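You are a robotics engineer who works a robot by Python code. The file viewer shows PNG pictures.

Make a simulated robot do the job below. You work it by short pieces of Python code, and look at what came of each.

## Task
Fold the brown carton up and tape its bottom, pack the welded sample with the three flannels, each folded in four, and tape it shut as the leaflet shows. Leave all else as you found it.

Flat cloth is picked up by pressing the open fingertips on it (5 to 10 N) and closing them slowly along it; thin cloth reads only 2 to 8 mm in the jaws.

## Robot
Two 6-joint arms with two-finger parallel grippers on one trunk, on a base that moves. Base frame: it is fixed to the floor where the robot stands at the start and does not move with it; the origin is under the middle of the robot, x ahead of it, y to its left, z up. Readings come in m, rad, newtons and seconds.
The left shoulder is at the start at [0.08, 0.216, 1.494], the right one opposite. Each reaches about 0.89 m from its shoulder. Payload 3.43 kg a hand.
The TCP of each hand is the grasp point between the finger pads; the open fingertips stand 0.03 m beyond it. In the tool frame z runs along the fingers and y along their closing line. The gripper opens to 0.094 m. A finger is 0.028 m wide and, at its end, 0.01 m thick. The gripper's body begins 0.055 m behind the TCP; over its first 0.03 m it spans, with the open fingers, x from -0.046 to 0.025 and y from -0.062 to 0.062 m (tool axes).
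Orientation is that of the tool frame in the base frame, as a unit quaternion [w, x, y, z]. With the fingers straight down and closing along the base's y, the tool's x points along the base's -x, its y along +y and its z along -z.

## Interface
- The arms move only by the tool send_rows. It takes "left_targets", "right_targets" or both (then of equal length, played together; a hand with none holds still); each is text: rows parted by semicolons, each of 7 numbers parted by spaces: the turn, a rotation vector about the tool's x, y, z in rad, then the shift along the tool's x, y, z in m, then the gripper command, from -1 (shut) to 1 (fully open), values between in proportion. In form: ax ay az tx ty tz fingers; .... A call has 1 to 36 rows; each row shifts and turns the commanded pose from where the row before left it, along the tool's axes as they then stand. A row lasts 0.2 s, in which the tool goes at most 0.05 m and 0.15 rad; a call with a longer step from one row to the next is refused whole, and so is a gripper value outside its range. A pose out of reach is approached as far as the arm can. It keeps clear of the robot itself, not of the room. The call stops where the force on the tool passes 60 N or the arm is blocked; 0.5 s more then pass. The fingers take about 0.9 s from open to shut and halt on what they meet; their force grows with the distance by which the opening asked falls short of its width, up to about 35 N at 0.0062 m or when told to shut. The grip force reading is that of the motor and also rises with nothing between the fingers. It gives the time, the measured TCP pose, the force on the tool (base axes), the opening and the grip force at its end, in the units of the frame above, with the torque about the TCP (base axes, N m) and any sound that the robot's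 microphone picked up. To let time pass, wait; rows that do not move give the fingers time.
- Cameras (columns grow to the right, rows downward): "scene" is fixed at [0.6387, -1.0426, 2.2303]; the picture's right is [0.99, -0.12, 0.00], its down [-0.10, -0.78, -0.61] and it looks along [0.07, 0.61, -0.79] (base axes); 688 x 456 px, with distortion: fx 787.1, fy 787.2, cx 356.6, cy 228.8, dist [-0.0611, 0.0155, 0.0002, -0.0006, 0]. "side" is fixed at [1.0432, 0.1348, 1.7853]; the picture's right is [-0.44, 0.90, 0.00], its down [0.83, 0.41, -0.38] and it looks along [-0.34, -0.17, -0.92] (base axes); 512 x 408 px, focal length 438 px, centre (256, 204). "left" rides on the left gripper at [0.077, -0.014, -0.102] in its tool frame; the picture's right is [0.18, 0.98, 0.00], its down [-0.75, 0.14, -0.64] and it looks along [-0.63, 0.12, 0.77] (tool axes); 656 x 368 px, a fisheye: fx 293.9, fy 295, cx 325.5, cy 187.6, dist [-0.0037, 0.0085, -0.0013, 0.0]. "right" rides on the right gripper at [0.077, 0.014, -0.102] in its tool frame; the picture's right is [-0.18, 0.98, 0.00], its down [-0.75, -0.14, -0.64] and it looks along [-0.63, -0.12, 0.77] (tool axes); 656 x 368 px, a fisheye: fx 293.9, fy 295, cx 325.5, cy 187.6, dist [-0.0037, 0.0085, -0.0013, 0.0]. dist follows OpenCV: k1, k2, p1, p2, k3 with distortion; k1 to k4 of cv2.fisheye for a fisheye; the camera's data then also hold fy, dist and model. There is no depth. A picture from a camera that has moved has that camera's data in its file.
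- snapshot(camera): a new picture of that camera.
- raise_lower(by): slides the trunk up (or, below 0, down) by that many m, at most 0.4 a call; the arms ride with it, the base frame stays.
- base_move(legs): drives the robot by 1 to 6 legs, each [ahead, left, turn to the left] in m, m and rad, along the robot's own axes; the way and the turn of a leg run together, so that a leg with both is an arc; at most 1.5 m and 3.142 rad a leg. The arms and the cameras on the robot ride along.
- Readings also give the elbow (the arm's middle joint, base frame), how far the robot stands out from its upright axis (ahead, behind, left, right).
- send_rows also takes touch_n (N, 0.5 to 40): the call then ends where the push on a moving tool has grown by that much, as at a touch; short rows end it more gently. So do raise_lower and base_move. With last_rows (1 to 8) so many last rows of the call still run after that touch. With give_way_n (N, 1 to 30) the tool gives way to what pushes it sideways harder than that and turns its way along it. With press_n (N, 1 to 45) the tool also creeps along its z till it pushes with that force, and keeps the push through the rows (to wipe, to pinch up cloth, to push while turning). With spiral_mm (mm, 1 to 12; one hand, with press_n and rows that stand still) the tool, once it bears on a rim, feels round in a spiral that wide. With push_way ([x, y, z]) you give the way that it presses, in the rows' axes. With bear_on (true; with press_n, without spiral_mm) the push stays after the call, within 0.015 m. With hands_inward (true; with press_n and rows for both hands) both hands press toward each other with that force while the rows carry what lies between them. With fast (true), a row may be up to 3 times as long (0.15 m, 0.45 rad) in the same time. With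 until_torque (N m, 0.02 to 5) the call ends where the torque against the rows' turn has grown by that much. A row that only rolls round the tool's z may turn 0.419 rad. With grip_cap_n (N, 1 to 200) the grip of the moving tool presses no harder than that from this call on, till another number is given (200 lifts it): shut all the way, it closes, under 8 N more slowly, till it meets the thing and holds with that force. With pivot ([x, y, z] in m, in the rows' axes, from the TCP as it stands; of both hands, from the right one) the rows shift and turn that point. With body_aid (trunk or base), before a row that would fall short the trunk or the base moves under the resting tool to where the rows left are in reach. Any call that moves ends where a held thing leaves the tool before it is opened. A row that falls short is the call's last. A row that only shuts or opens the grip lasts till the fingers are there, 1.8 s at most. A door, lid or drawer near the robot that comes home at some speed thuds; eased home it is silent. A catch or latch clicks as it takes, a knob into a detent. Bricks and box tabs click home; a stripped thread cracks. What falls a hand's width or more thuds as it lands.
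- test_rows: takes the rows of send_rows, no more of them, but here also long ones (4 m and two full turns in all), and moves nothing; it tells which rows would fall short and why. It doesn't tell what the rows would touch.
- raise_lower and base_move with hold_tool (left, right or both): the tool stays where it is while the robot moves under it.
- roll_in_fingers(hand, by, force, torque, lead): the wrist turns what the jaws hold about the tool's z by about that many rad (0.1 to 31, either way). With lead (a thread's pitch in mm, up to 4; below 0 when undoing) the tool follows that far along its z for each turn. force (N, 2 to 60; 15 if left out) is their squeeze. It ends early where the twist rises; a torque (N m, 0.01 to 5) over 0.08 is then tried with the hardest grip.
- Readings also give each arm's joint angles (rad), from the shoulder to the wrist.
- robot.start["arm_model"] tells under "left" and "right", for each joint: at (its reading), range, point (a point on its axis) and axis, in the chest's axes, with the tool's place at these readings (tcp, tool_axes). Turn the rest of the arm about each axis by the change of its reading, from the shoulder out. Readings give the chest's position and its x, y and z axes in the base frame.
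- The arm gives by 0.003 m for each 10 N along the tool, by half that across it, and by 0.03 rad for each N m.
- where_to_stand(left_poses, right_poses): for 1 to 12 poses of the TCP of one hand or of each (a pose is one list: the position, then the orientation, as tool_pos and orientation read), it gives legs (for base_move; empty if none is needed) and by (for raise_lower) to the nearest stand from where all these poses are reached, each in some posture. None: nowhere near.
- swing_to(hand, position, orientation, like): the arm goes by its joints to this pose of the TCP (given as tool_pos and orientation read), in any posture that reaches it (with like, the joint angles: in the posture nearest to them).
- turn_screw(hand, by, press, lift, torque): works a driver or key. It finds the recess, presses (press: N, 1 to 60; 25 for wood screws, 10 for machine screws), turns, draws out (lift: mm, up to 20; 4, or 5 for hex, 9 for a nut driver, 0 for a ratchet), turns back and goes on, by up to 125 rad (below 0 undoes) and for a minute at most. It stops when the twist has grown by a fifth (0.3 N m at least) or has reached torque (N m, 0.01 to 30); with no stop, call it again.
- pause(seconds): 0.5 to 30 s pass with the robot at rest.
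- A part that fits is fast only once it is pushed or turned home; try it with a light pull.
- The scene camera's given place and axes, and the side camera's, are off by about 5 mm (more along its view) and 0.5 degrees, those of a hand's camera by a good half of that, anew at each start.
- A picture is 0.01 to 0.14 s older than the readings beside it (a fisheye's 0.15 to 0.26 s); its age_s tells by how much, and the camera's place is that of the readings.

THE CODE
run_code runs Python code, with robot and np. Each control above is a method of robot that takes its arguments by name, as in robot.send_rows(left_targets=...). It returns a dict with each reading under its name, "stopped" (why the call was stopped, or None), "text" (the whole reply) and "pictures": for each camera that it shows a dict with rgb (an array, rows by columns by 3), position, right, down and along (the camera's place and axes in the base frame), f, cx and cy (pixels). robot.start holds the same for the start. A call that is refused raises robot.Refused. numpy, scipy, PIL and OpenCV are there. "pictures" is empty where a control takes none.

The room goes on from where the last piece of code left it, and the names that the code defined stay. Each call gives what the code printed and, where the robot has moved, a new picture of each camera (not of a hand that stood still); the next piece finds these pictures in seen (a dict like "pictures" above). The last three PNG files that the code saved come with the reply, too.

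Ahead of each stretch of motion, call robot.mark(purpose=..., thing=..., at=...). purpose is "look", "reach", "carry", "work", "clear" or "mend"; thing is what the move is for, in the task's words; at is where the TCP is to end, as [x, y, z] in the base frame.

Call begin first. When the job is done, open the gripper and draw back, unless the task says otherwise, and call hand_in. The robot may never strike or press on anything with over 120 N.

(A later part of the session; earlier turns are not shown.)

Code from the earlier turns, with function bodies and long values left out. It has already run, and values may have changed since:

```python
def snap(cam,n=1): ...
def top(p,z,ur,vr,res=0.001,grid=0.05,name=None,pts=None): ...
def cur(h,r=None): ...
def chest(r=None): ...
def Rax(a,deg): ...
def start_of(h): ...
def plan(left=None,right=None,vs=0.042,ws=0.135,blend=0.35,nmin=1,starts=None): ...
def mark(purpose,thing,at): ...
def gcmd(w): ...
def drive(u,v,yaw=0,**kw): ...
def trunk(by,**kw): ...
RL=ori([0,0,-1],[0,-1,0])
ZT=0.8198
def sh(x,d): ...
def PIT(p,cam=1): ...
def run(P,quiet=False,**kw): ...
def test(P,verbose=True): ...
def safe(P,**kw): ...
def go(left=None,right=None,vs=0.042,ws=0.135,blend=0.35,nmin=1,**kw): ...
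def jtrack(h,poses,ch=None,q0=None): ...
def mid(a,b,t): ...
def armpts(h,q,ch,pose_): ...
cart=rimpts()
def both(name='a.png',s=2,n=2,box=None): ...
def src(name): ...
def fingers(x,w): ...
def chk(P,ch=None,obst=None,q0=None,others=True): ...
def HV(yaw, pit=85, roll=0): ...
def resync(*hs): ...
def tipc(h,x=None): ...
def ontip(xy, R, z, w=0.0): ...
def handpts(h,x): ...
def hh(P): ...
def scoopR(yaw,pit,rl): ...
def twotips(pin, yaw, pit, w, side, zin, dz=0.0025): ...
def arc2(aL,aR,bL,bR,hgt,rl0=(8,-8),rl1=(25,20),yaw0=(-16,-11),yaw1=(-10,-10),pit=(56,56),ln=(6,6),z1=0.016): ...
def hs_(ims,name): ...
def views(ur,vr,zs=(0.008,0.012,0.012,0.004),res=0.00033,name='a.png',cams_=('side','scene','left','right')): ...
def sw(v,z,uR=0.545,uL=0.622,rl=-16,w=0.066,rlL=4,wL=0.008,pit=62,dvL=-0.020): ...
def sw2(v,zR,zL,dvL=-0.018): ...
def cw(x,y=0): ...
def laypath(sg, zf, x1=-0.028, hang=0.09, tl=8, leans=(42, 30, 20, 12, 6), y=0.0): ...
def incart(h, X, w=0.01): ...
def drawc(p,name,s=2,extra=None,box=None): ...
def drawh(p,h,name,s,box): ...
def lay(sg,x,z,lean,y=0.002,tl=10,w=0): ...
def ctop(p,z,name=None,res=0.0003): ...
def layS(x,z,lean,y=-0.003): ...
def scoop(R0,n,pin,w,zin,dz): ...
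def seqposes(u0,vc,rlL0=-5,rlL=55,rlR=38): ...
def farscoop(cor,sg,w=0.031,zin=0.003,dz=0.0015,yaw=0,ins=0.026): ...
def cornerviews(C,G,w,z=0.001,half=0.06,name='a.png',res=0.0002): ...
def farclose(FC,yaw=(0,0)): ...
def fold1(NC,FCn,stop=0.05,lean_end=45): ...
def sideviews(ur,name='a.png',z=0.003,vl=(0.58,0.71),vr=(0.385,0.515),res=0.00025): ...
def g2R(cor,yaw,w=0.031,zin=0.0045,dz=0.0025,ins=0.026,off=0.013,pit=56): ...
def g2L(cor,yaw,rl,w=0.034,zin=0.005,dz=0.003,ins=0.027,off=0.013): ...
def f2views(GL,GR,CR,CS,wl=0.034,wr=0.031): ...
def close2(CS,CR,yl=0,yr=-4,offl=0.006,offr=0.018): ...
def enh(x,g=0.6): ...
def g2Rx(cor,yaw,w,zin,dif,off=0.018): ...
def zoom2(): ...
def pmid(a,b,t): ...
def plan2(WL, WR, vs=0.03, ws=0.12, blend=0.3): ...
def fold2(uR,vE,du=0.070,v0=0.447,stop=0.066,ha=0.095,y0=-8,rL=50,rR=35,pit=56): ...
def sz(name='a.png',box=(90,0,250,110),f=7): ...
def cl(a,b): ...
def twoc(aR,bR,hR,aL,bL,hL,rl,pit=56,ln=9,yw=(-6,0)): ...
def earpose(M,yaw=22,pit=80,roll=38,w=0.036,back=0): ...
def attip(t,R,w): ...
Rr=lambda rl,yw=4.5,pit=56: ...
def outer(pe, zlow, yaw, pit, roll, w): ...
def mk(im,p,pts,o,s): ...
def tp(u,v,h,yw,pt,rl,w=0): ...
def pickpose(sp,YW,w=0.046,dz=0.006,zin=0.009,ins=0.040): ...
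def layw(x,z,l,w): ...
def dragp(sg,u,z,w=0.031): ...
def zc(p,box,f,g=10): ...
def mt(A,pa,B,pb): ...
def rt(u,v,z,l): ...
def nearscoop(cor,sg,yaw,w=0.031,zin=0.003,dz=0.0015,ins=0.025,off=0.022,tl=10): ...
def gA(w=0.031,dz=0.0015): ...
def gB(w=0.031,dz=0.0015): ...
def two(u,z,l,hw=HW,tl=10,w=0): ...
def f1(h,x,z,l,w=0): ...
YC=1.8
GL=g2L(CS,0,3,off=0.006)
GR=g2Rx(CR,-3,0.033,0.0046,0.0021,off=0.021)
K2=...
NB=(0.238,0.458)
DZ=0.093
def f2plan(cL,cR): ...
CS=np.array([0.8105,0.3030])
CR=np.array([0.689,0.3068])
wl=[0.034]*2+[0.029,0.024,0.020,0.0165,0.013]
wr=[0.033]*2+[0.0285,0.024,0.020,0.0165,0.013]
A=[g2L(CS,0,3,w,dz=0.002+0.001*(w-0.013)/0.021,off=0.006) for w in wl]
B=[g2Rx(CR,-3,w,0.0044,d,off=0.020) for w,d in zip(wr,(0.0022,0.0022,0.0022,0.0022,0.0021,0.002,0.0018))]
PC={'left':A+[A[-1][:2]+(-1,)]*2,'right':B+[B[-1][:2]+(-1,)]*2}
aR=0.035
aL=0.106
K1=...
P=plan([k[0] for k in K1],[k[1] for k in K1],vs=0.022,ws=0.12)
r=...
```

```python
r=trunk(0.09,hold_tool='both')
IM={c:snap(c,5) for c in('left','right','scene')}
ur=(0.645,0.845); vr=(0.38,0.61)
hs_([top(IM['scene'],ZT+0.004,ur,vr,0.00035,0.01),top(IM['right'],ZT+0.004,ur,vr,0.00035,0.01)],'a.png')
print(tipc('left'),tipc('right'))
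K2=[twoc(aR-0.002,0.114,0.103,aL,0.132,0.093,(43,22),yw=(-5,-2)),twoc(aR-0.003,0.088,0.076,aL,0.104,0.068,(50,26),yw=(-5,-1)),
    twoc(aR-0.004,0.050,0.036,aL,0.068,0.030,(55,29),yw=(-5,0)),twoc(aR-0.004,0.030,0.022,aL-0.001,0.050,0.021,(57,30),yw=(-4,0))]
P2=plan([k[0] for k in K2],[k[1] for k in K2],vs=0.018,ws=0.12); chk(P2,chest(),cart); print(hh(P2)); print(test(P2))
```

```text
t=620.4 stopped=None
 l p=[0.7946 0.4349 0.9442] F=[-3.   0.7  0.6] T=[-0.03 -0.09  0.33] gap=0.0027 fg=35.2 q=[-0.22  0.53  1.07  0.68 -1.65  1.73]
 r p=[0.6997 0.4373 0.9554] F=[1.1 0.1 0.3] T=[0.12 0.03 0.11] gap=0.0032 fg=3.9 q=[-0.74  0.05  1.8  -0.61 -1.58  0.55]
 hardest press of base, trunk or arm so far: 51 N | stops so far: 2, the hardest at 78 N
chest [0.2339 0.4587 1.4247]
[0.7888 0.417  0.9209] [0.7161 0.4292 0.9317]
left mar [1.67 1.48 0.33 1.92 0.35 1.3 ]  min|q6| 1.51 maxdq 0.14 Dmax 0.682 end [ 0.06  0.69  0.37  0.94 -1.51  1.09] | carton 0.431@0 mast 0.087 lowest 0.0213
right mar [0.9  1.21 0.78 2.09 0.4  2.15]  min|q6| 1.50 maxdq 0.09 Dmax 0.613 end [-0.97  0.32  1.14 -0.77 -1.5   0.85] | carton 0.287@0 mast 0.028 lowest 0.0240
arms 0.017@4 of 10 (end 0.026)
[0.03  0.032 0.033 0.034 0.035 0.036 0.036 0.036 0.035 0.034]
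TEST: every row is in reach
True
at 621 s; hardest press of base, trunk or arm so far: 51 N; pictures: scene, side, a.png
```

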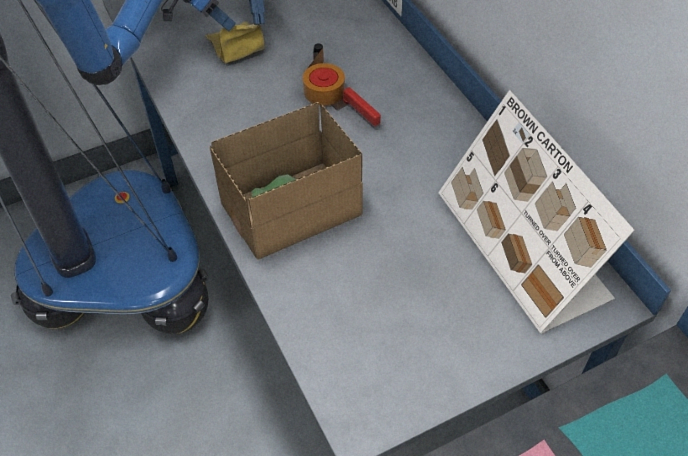

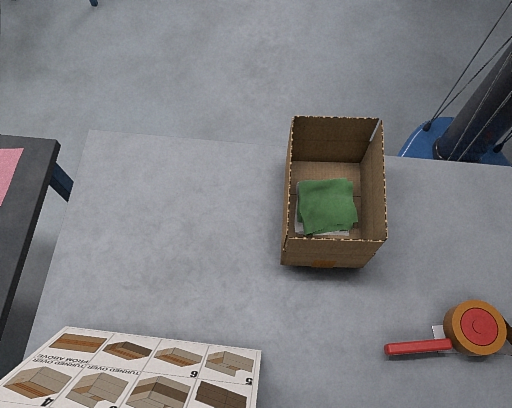

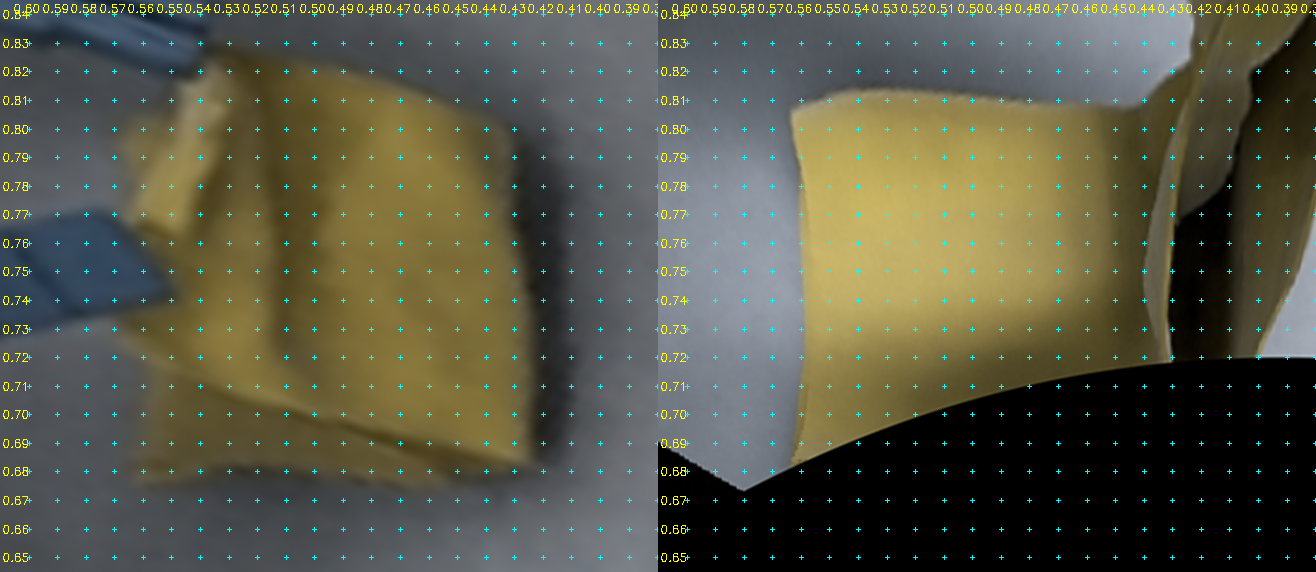

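```python
K2=[twoc(aR-0.002,0.114,0.103,aL,0.132,0.093,(42,22),ln=10,yw=(-5,-2)),twoc(aR-0.003,0.088,0.076,aL,0.104,0.068,(47,26),ln=11,yw=(-5,-1)),
    twoc(aR-0.004,0.050,0.036,aL,0.068,0.030,(51,29),ln=12,yw=(-5,0)),twoc(aR-0.004,0.028,0.022,aL-0.001,0.047,0.021,(53,30),ln=12,yw=(-4,0))]
P2=plan([k[0] for k in K2],[k[1] for k in K2],vs=0.016,ws=0.12); chk(P2,chest(),cart); print(hh(P2))
if hh(P2).min()>0.015: r=safe(P2)
IM={c:snap(c,5) for c in('left','right','scene')}
hs_([top(IM['left'],ZT+0.006,ur,vr,0.00035,0.01),top(IM['right'],ZT+0.004,ur,vr,0.00035,0.01)],'a.png')
both('b.png',2,2); sz('c.png',(170,0,330,110))
```

```text
left mar [1.66 1.43 0.29 1.99 0.34 1.3 ]  min|q6| 1.52 maxdq 0.12 Dmax 0.683 end [ 0.04  0.73  0.33  0.87 -1.52  1.12] | carton 0.430@0 mast 0.087 lowest 0.0215
right mar [0.9  1.21 0.78 2.09 0.4  2.15]  min|q6| 1.50 maxdq 0.08 Dmax 0.614 end [-0.97  0.33  1.13 -0.77 -1.5   0.85] | carton 0.287@0 mast 0.028 lowest 0.0240
arms 0.016@4 of 11 (end 0.029)
[0.031 0.033 0.035 0.037 0.038 0.039 0.04  0.041 0.04  0.039 0.038]
t=623.0 stopped=None
 l p=[0.7922 0.5389 0.8711] F=[-2.6  0.8  0.1] T=[-0.19  0.06  0.23] gap=0.0027 fg=34.7 q=[ 0.04  0.72  0.35  0.86 -1.52  1.13] dev=[0.6 0.4 0.5] 0.006
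 r p=[0.6926 0.5443 0.8751] F=[ 0.9 -0.9  0.4] T=[0.03 0.03 0.25] gap=0.0034 fg=4.3 q=[-0.97  0.33  1.14 -0.78 -1.5   0.86] dev=[-0.1  0.4  0.3] 0.005
 left joints allow a turn about the tool's z of: [4.014, -1.92] | right joints allow a turn about the tool's z of: [2.094, -3.84] | hardest press of base, trunk or arm so far: 51 N | stops so far: 2, the hardest at 78 N
at 623 s; hardest press of base, trunk or arm so far: 51 N; pictures: scene, right, left, side, a.png, b.png, c.png
```

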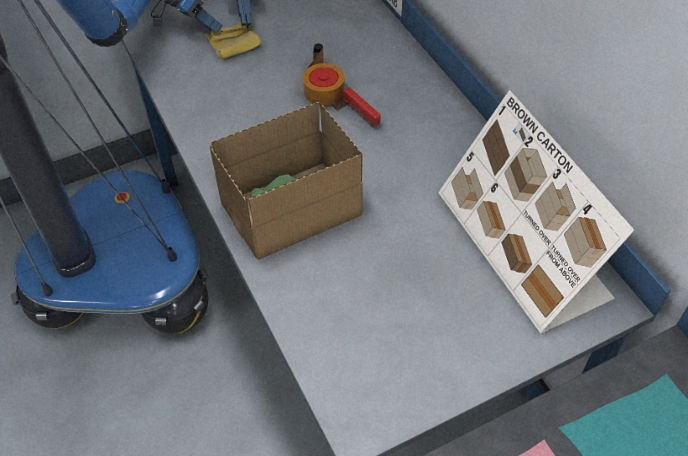

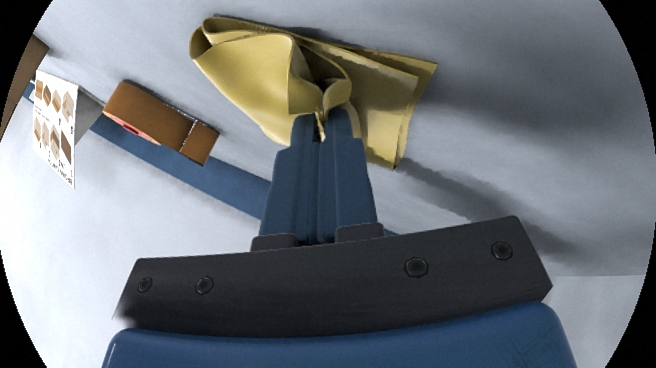

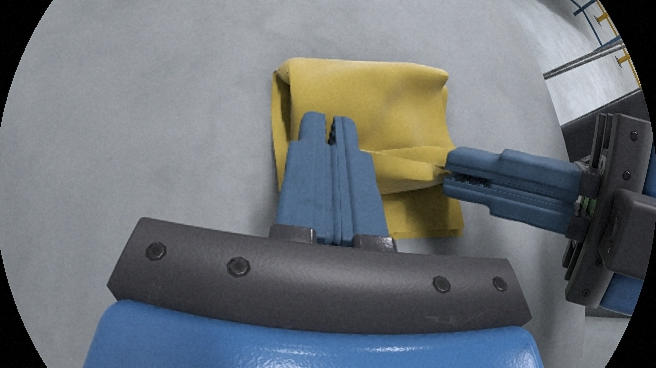

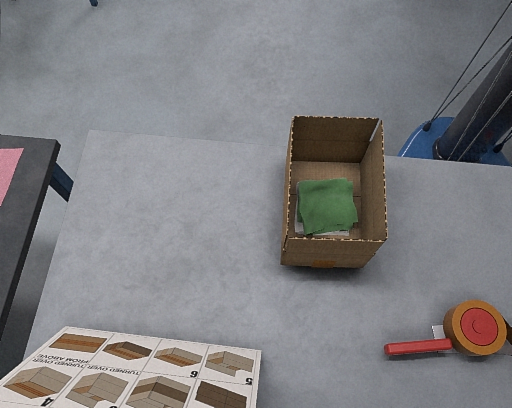

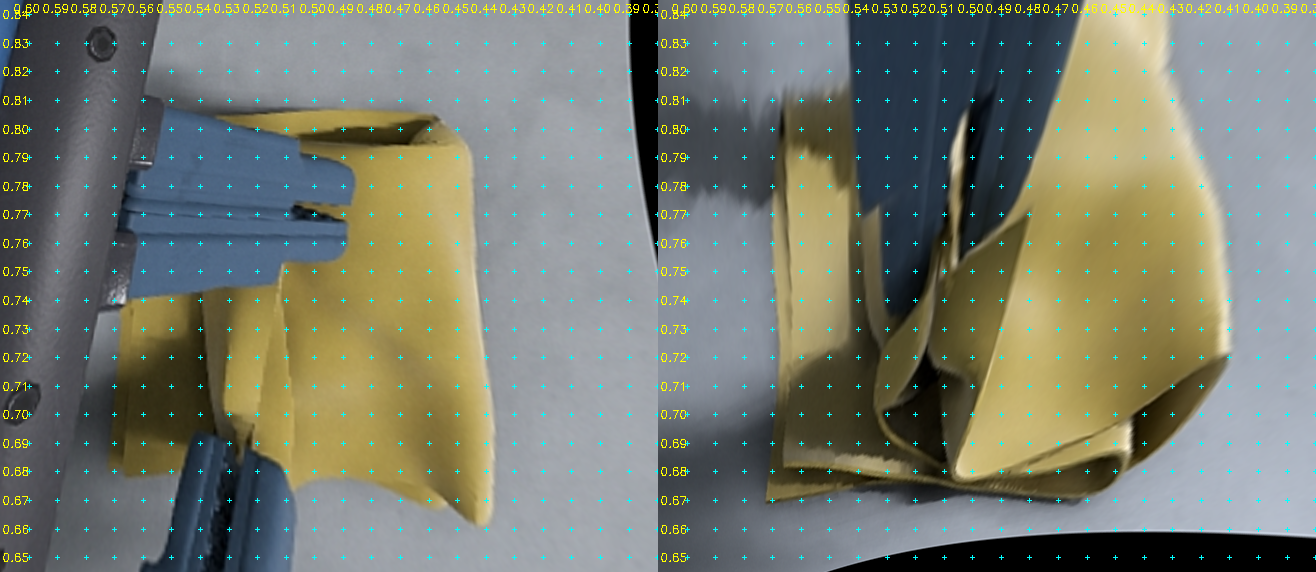

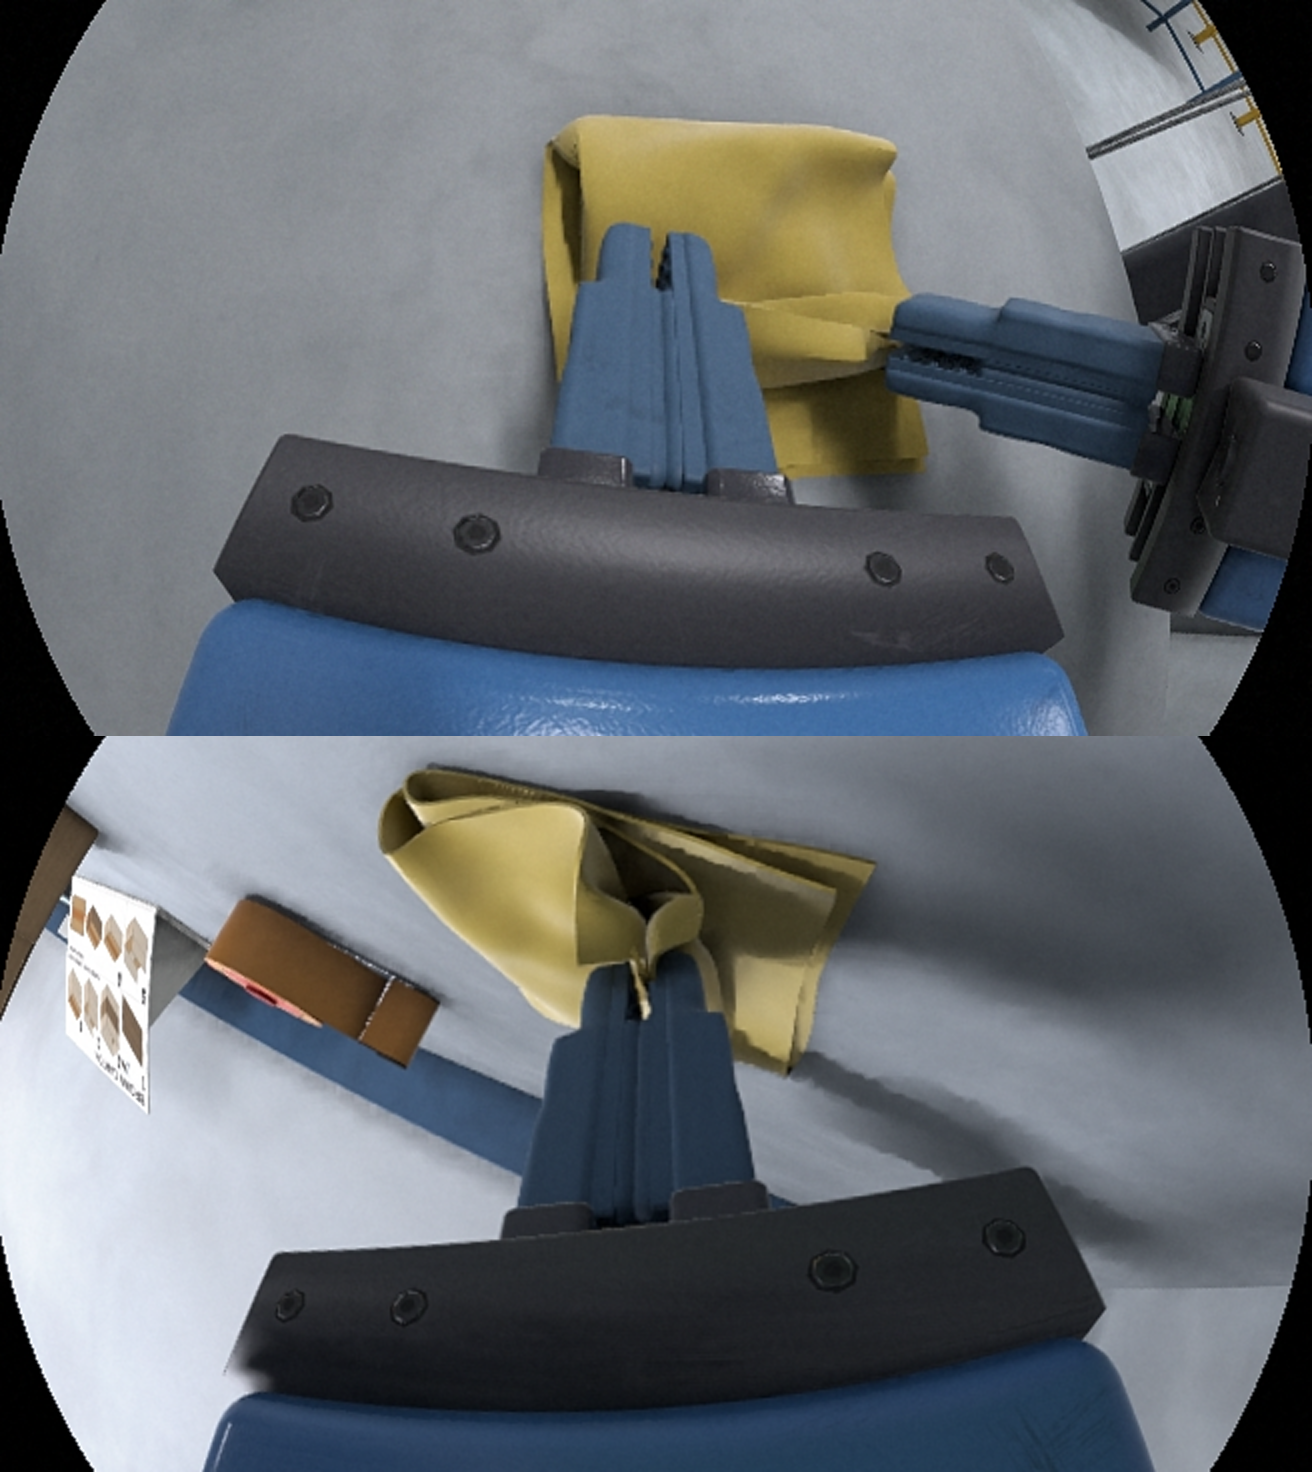

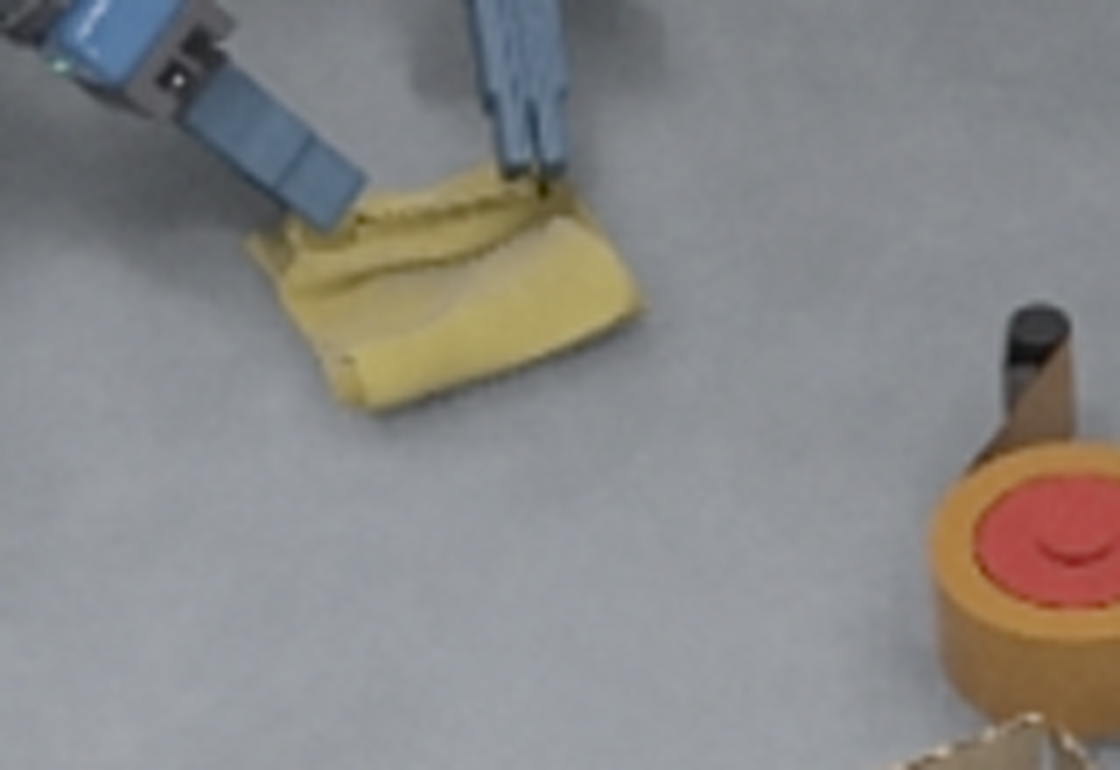

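```python
ok=False
for rR in(30,27,24,20):
    E=twoc(aR-0.004,0.014,0.020,aL-0.002,0.034,0.020,(53,rR),ln=8,yw=(-4,0))
    P=plan([E[0]],[E[1]],vs=0.008,ws=0.12)
    t0=tipc('right',E[1]); Rq=lambda rl:Rax('z',YC)@Rax('u',-rl)@PIT(56)
    RA=HV(6,87,33); An=ontip((0.783,0.464),RA,ZT+0.0075,0)
    W0=[(E[1][0]+[0,0.001,0.001],E[1][1],gcmd(0.018))]*3
    W2=[attip(t0+[-0.006,0.018,0.014],Rq(rR-10),0.018),attip(t0+[-0.006,0.016,0.040],Rq(rR-16),0.018),attip([0.735,0.48,ZT+0.07],mid(Rq(rR-16),RA,0.55),0.012),sh(An,(0,-0.016,0.034))[:2]+(gcmd(0.006),)]
    Pr=W0+plan(None,W2,vs=0.028,starts={'right':W0[-1]})['right']
    PP={'left':P['left']+[E[0]]*len(Pr),'right':P['right']+Pr}
    if test(PP,False): ok=True; break
print(rR,ok,hh(PP).min(),hh({'left':[E[0]],'right':[An]})); chk(PP)
if ok and hh(PP).min()>0.012:
    r=run(PP)
    IM={c:snap(c,5) for c in('left','right','scene')}
    hs_([top(IM['left'],ZT+0.008,ur,vr,0.00035,0.01),top(IM['right'],ZT+0.008,ur,vr,0.00035,0.01)],'a.png')
    both('b.png',2,2); sz('c.png',(170,0,330,110))
```

```text
30 True 0.031 [0.052]
left mar [1.79 1.53 0.48 1.98 0.44 1.79]  min|q6| 1.56 maxdq 0.11 Dmax 0.676 end [ 0.07  0.58  0.62  0.88 -1.57  1.21] | carton 0.532@0 mast 0.087 lowest 0.0203
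right mar [0.88 1.29 0.89 2.09 0.51 2.12]  min|q6| 1.43 maxdq 0.17 Dmax 0.624 end [-0.16  0.35  1.23  0.57 -1.5   0.05] | carton 0.249@16 mast 0.026 lowest 0.0185
arms 0.010@7 of 17 (end 0.058)
t=627.2 stopped=None
 l p=[0.7886 0.5519 0.8695] F=[-0.8  1.5 -0.5] T=[-0.4   0.    0.09] gap=0.0027 fg=35.3 q=[ 0.07  0.58  0.62  0.88 -1.57  1.21] dev=[0.5 0.1 0.1] 0.006
 r p=[0.7833 0.4323 0.8929] F=[0.3 0.7 0. ] T=[0.05 0.12 0.12] gap=0.0066 fg=0.1 q=[-0.16  0.35  1.24  0.57 -1.5   0.05] dev=[0.2 0.7 0.8] 0.006
 left joints allow a turn about the tool's z of: [4.189, -1.745] | right joints allow a turn about the tool's z of: [2.793, -2.967] | hardest press of base, trunk or arm so far: 51 N | stops so far: 2, the hardest at 78 N
at 627 s; hardest press of base, trunk or arm so far: 51 N; pictures: scene, right, left, side, a.png, b.png, c.png
```

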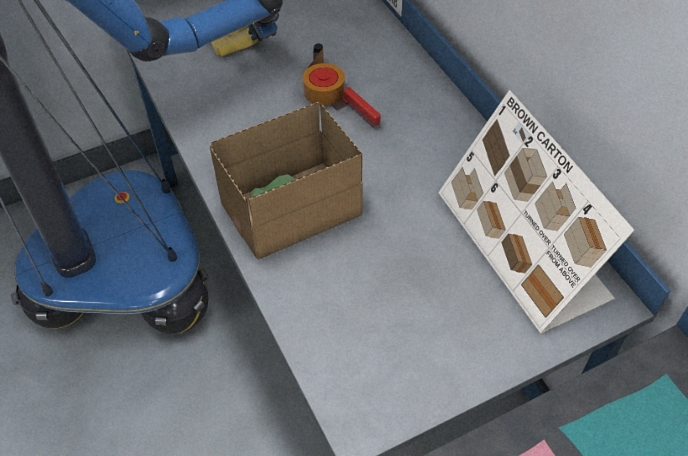

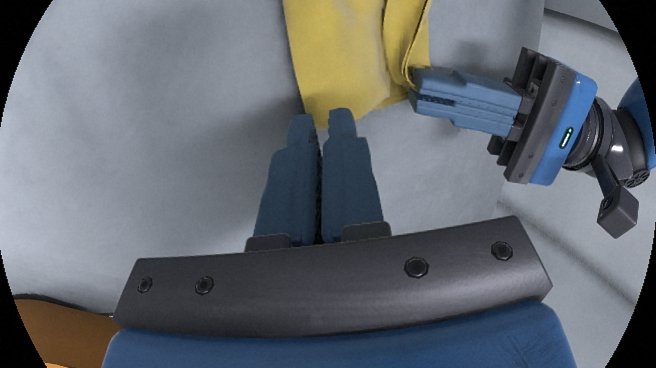

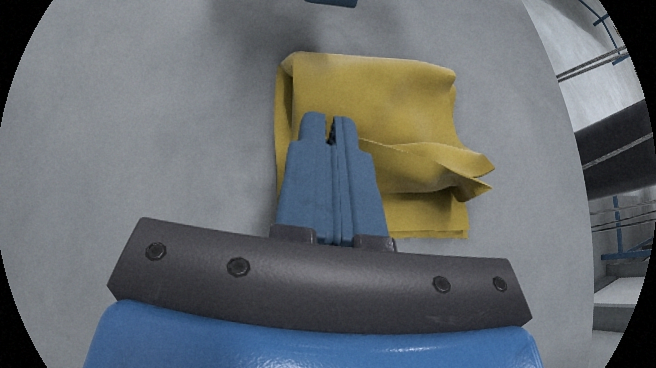

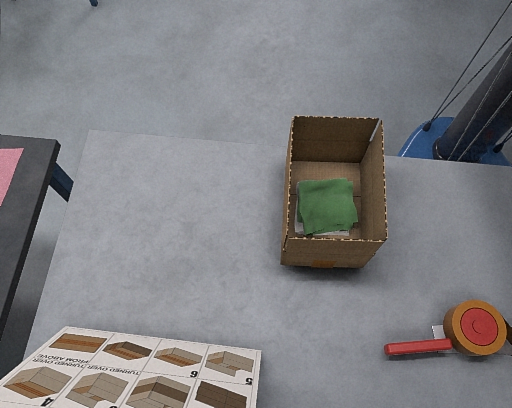

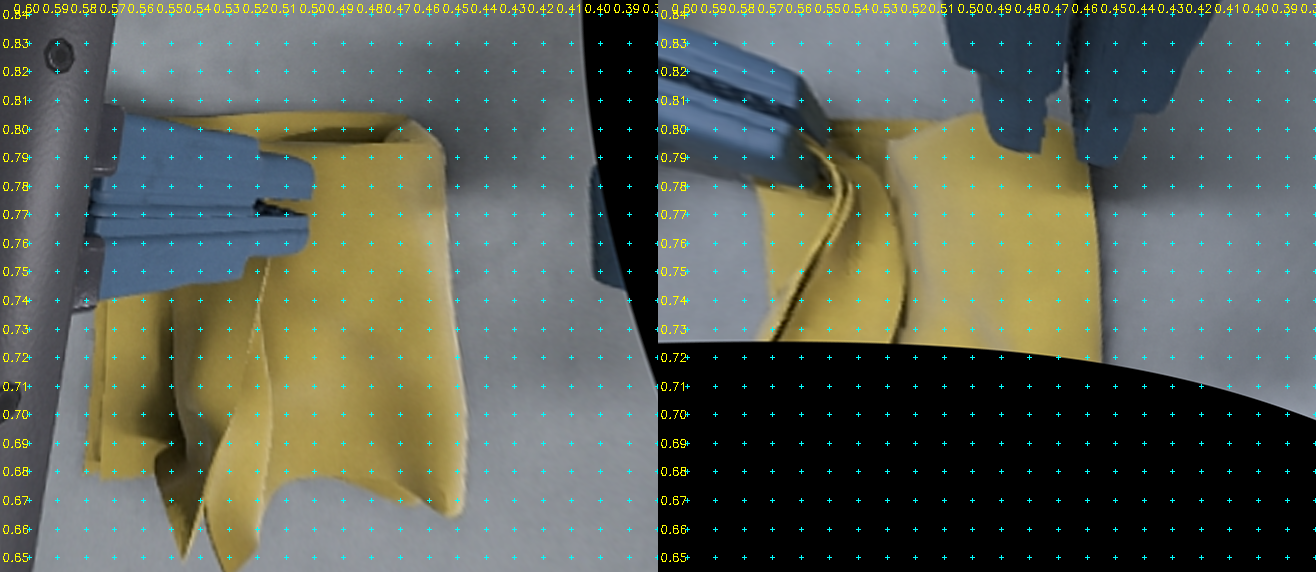

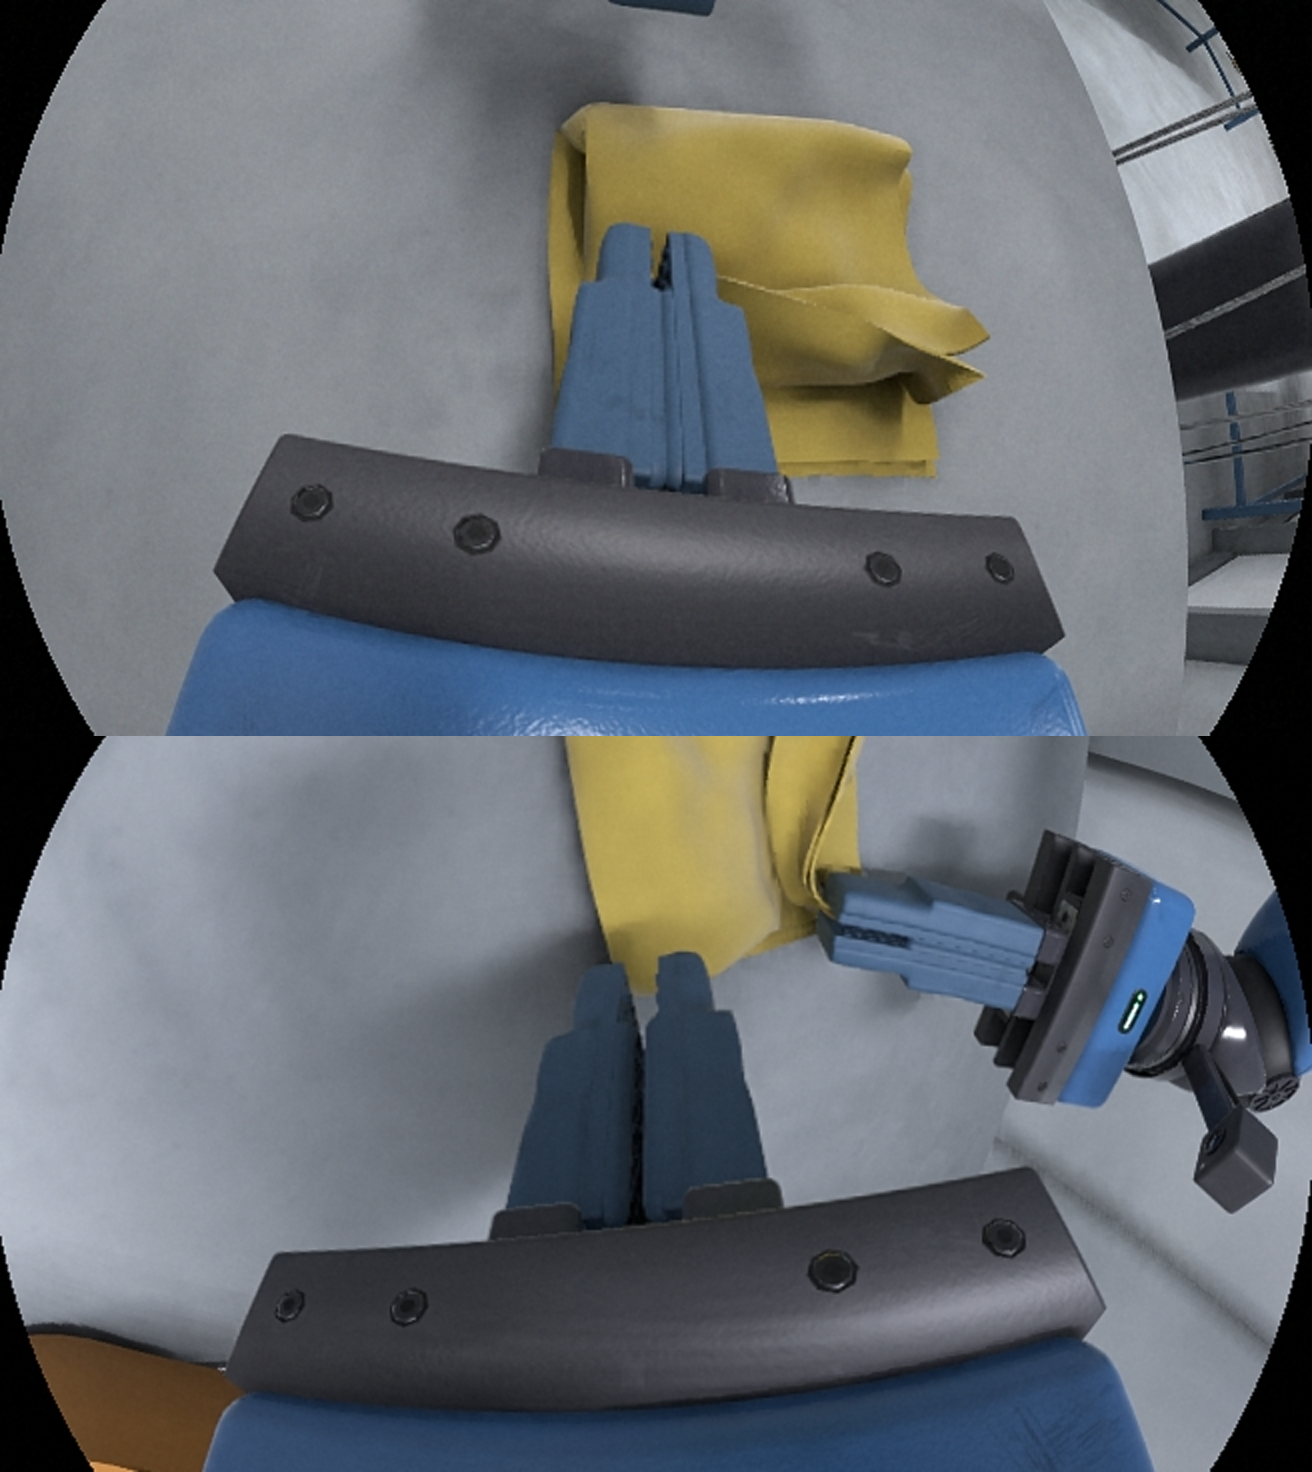

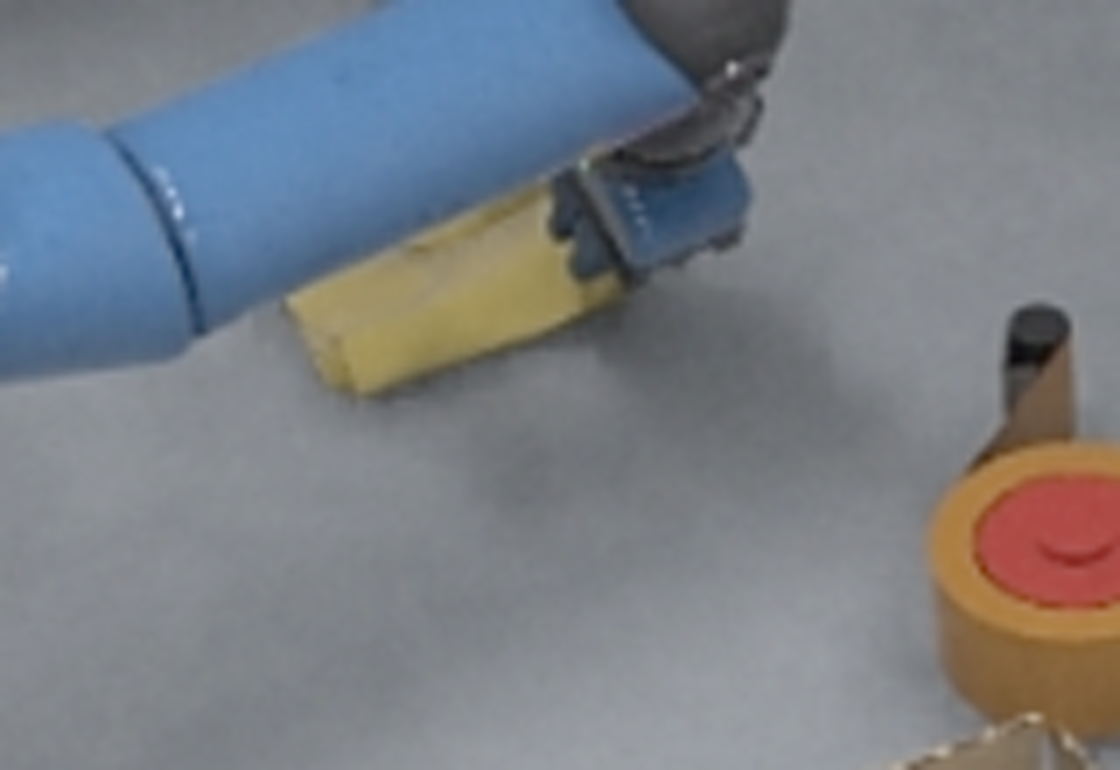

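```python
An=ontip((0.784,0.472),RA,ZT+0.0075,0)
mark('work','yellow flannel',An[0])
r=go(None,[sh(An,(0,-0.004,0.012)),An],vs=0.016,quiet=True)
r=run({'right':[An]*5},press_n=6,bear_on=True)
t0=tipc('left'); R2=Rax('z',YC-1)@Rax('u',-56)@Rax('v',4)@RL
W=[ontip((t0[0]+0.001,t0[1]+0.036),R2,ZT+0.015)]
P=plan(W,None,vs=0.007); chk(P,chest(),cart)
r=safe(P); print(r['right_wrist_force'])
IM={c:snap(c,5) for c in('left','right','scene')}
vr=(0.41,0.64)
hs_([top(IM['left'],ZT+0.008,ur,vr,0.00035,0.01),top(IM['right'],ZT+0.008,ur,vr,0.00035,0.01)],'a.png')
both('b.png',2,2)
```

```text
t=629.5 stopped=None
 r p=[0.7841 0.4587 0.8562] F=[-0.3 -1.3  1.6] T=[ 0.17 -0.05 -0.07] gap=0.0000 fg=27.1 q=[-0.22  0.39  1.06  0.58 -1.35  0.02]
 right joints allow a turn about the tool's z of: [2.967, -2.967] | hardest press of base, trunk or arm so far: 51 N | stops so far: 2, the hardest at 78 N
left mar [1.7  1.59 0.59 1.93 0.44 1.79]  min|q6| 1.56 maxdq 0.02 Dmax 0.670 end [ 0.17  0.51  0.69  0.94 -1.56  1.18] | carton 0.541@0 mast 0.087 lowest 0.0152
arms 0.040@0 of 8 (end 0.071)
t=631.6 stopped=None
 l p=[0.7868 0.589  0.8641] F=[-0.9  1.   0. ] T=[-0.19 -0.09  0.22] gap=0.0027 fg=34.8 q=[ 0.17  0.52  0.68  0.93 -1.56  1.18] dev=[ 0.7 -0.3  0.8] 0.009
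 left joints allow a turn about the tool's z of: [4.189, -1.745] | hardest press of base, trunk or arm so far: 51 N | stops so far: 2, the hardest at 78 N
[0.1, -0.2, 5.9]
at 632 s; hardest press of base, trunk or arm so far: 51 N; pictures: scene, right, left, side, a.png, b.png
```

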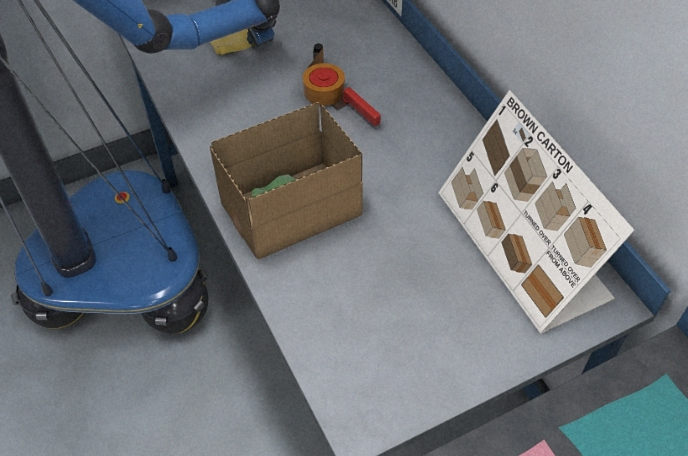

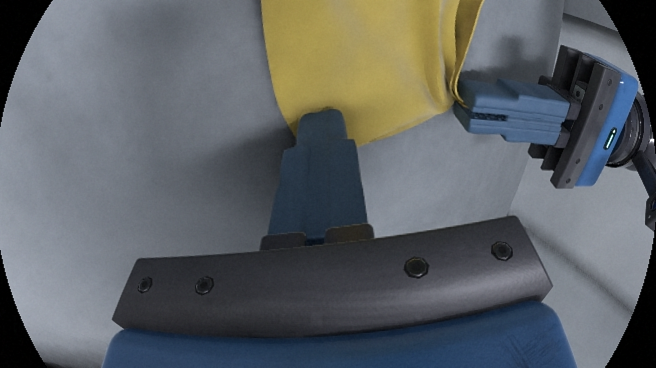

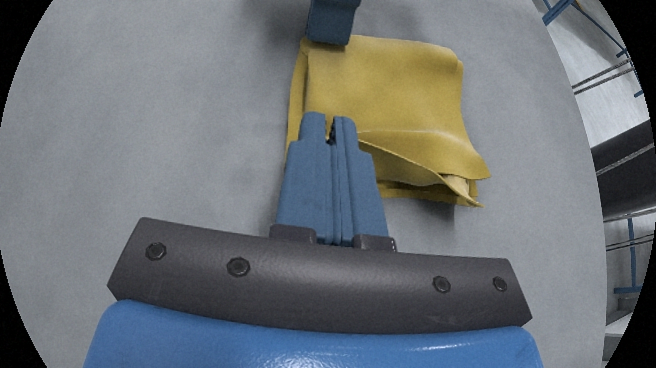

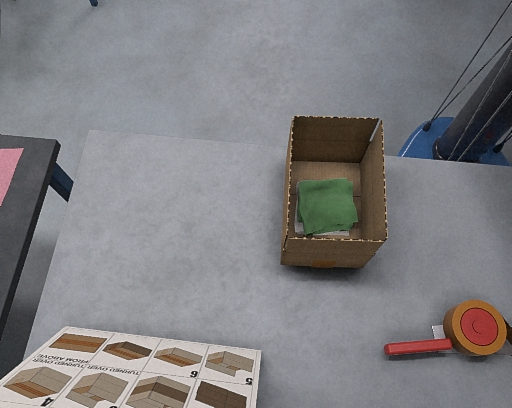

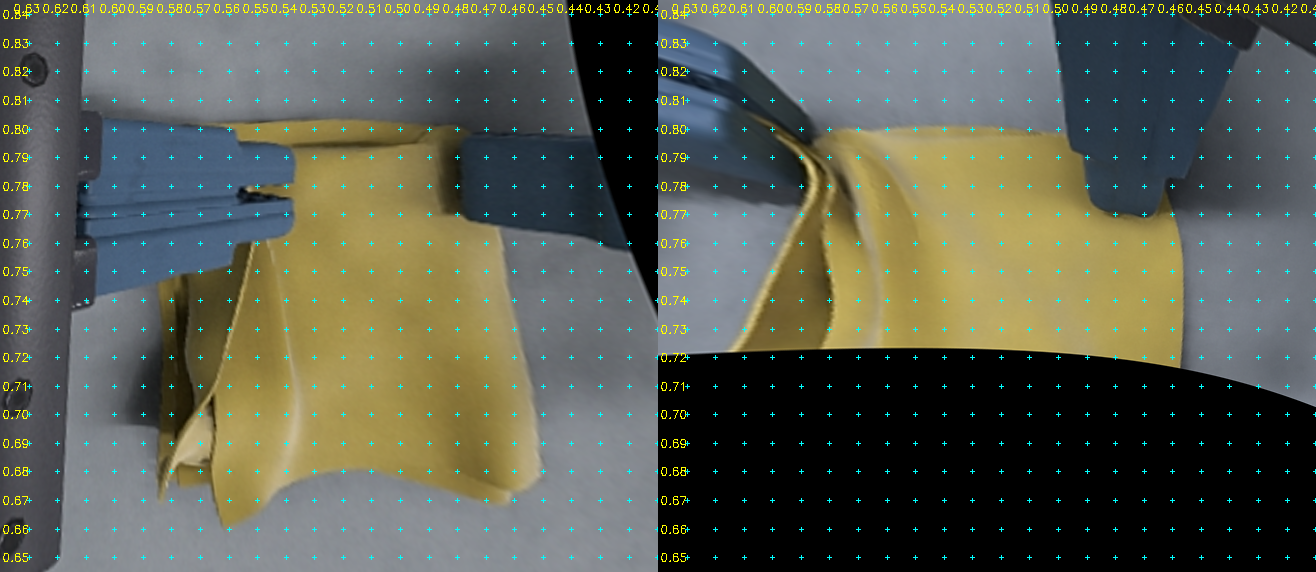

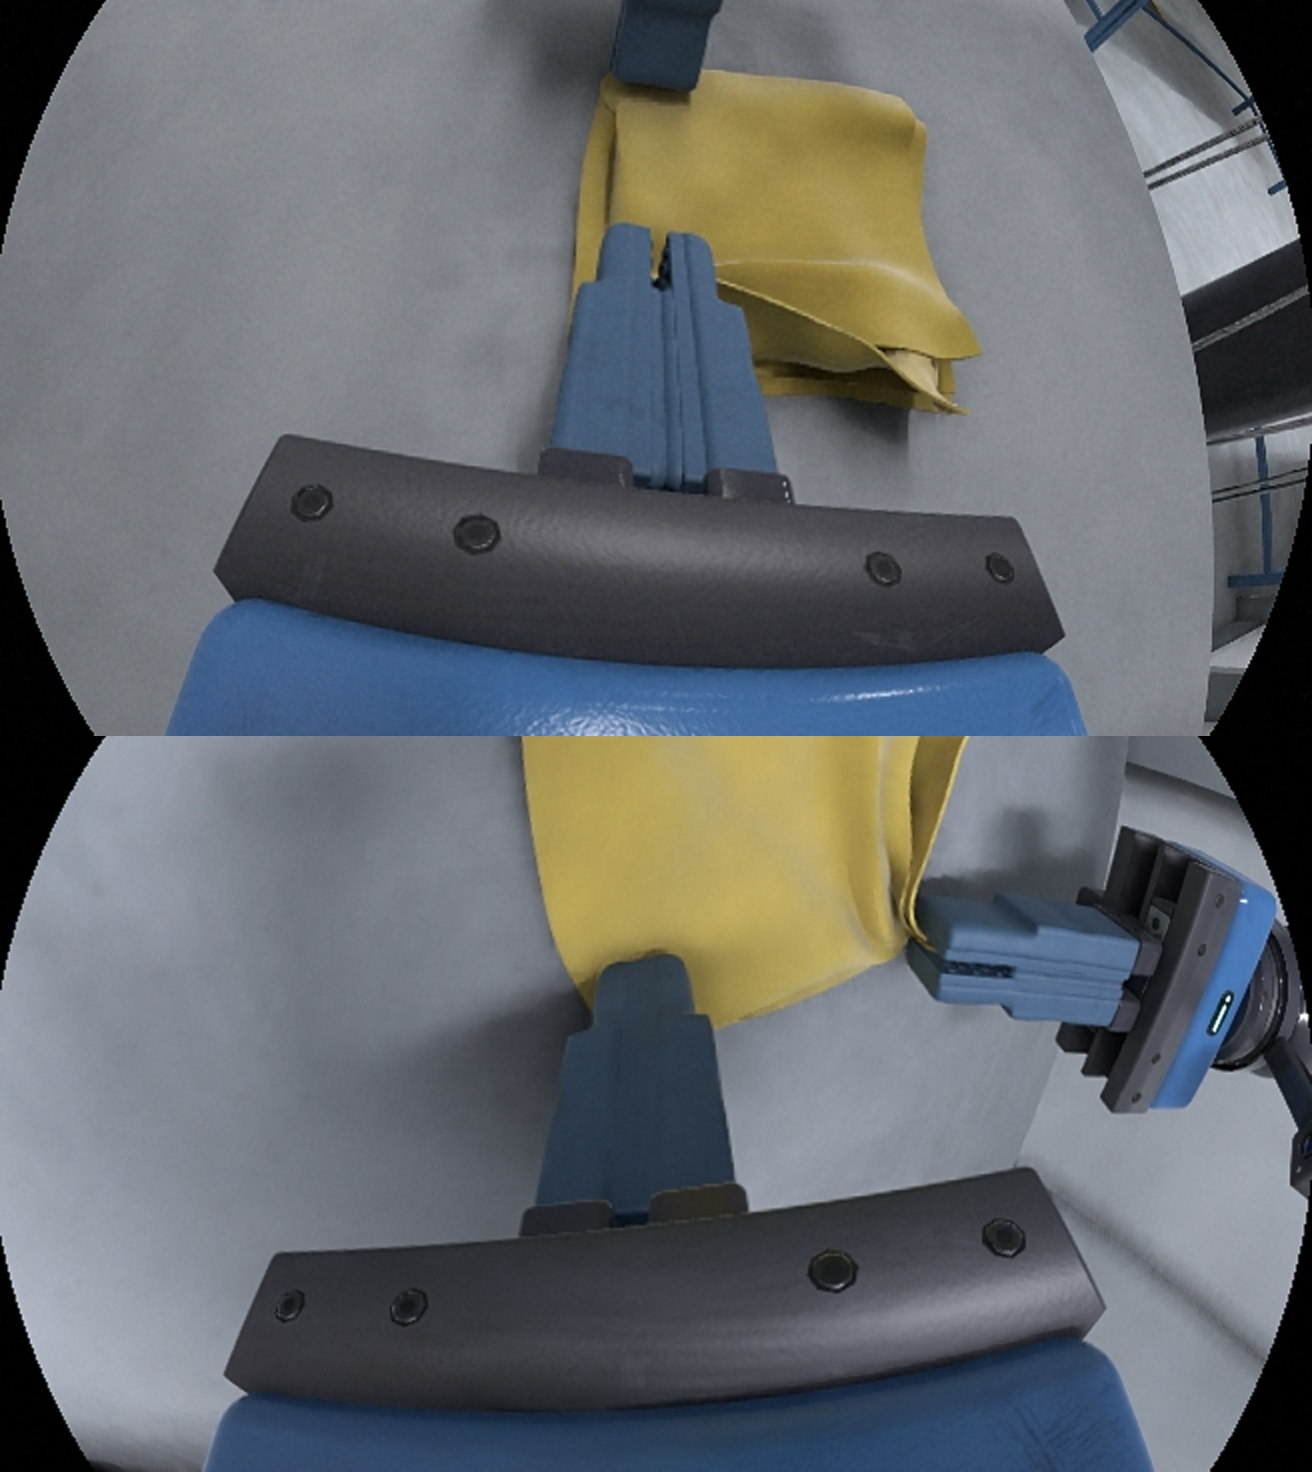

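```python
c0=W[-1]
W0=[sh(c0,(0,0.005,0)),sh(c0,(0,0.010,0)),sh(c0,(0,0.014,0))]+[(c0[0]+[0,0.015,0],c0[1],gcmd(0.022))]*3
W2=[(c0[0]+[0,0.038,0.006],c0[1],gcmd(0.022)),(c0[0]+[-0.01,0.056,0.028],mid(c0[1],Rax('z',4)@Rax('u',-42)@RL,0.6),gcmd(0.022))]
P={'left':W0+plan(W2,None,vs=0.016,starts={'left':W0[-1]})['left']}
def vmax(P,h='left',ch=None):
    ch=ch or chest(); Q=jtrack(h,P[h],ch,None); return max((lambda a:(a[:,1]+a[:,3]).max())(armpts(h,q,ch,x[:2])) for q,x in zip(Q,P[h]))
print(vmax(P))
mark('clear','yellow flannel',P['left'][-1][0])
if vmax(P)<0.89: r=safe(P)
IM={c:snap(c,5) for c in('left','right','scene')}
hs_([top(IM['left'],ZT+0.008,ur,vr,0.00035,0.01),top(IM['right'],ZT+0.008,ur,vr,0.00035,0.01)],'a.png')
both('b.png',2,2)
```

```text
0.8373992688905041
t=634.9 stopped=None
 l p=[0.7775 0.6451 0.8909] F=[-0.1  0.1 -0.6] T=[0.04 0.01 0.18] gap=0.0218 fg=0.0 q=[ 0.26  0.38  1.08  0.81 -1.68  1.34] dev=[ 1.3 -0.1 -0.4] 0.004
 left joints allow a turn about the tool's z of: [4.189, -1.571] | hardest press of base, trunk or arm so far: 51 N | stops so far: 2, the hardest at 78 N
at 635 s; hardest press of base, trunk or arm so far: 51 N; pictures: scene, left, side, a.png, b.png
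```

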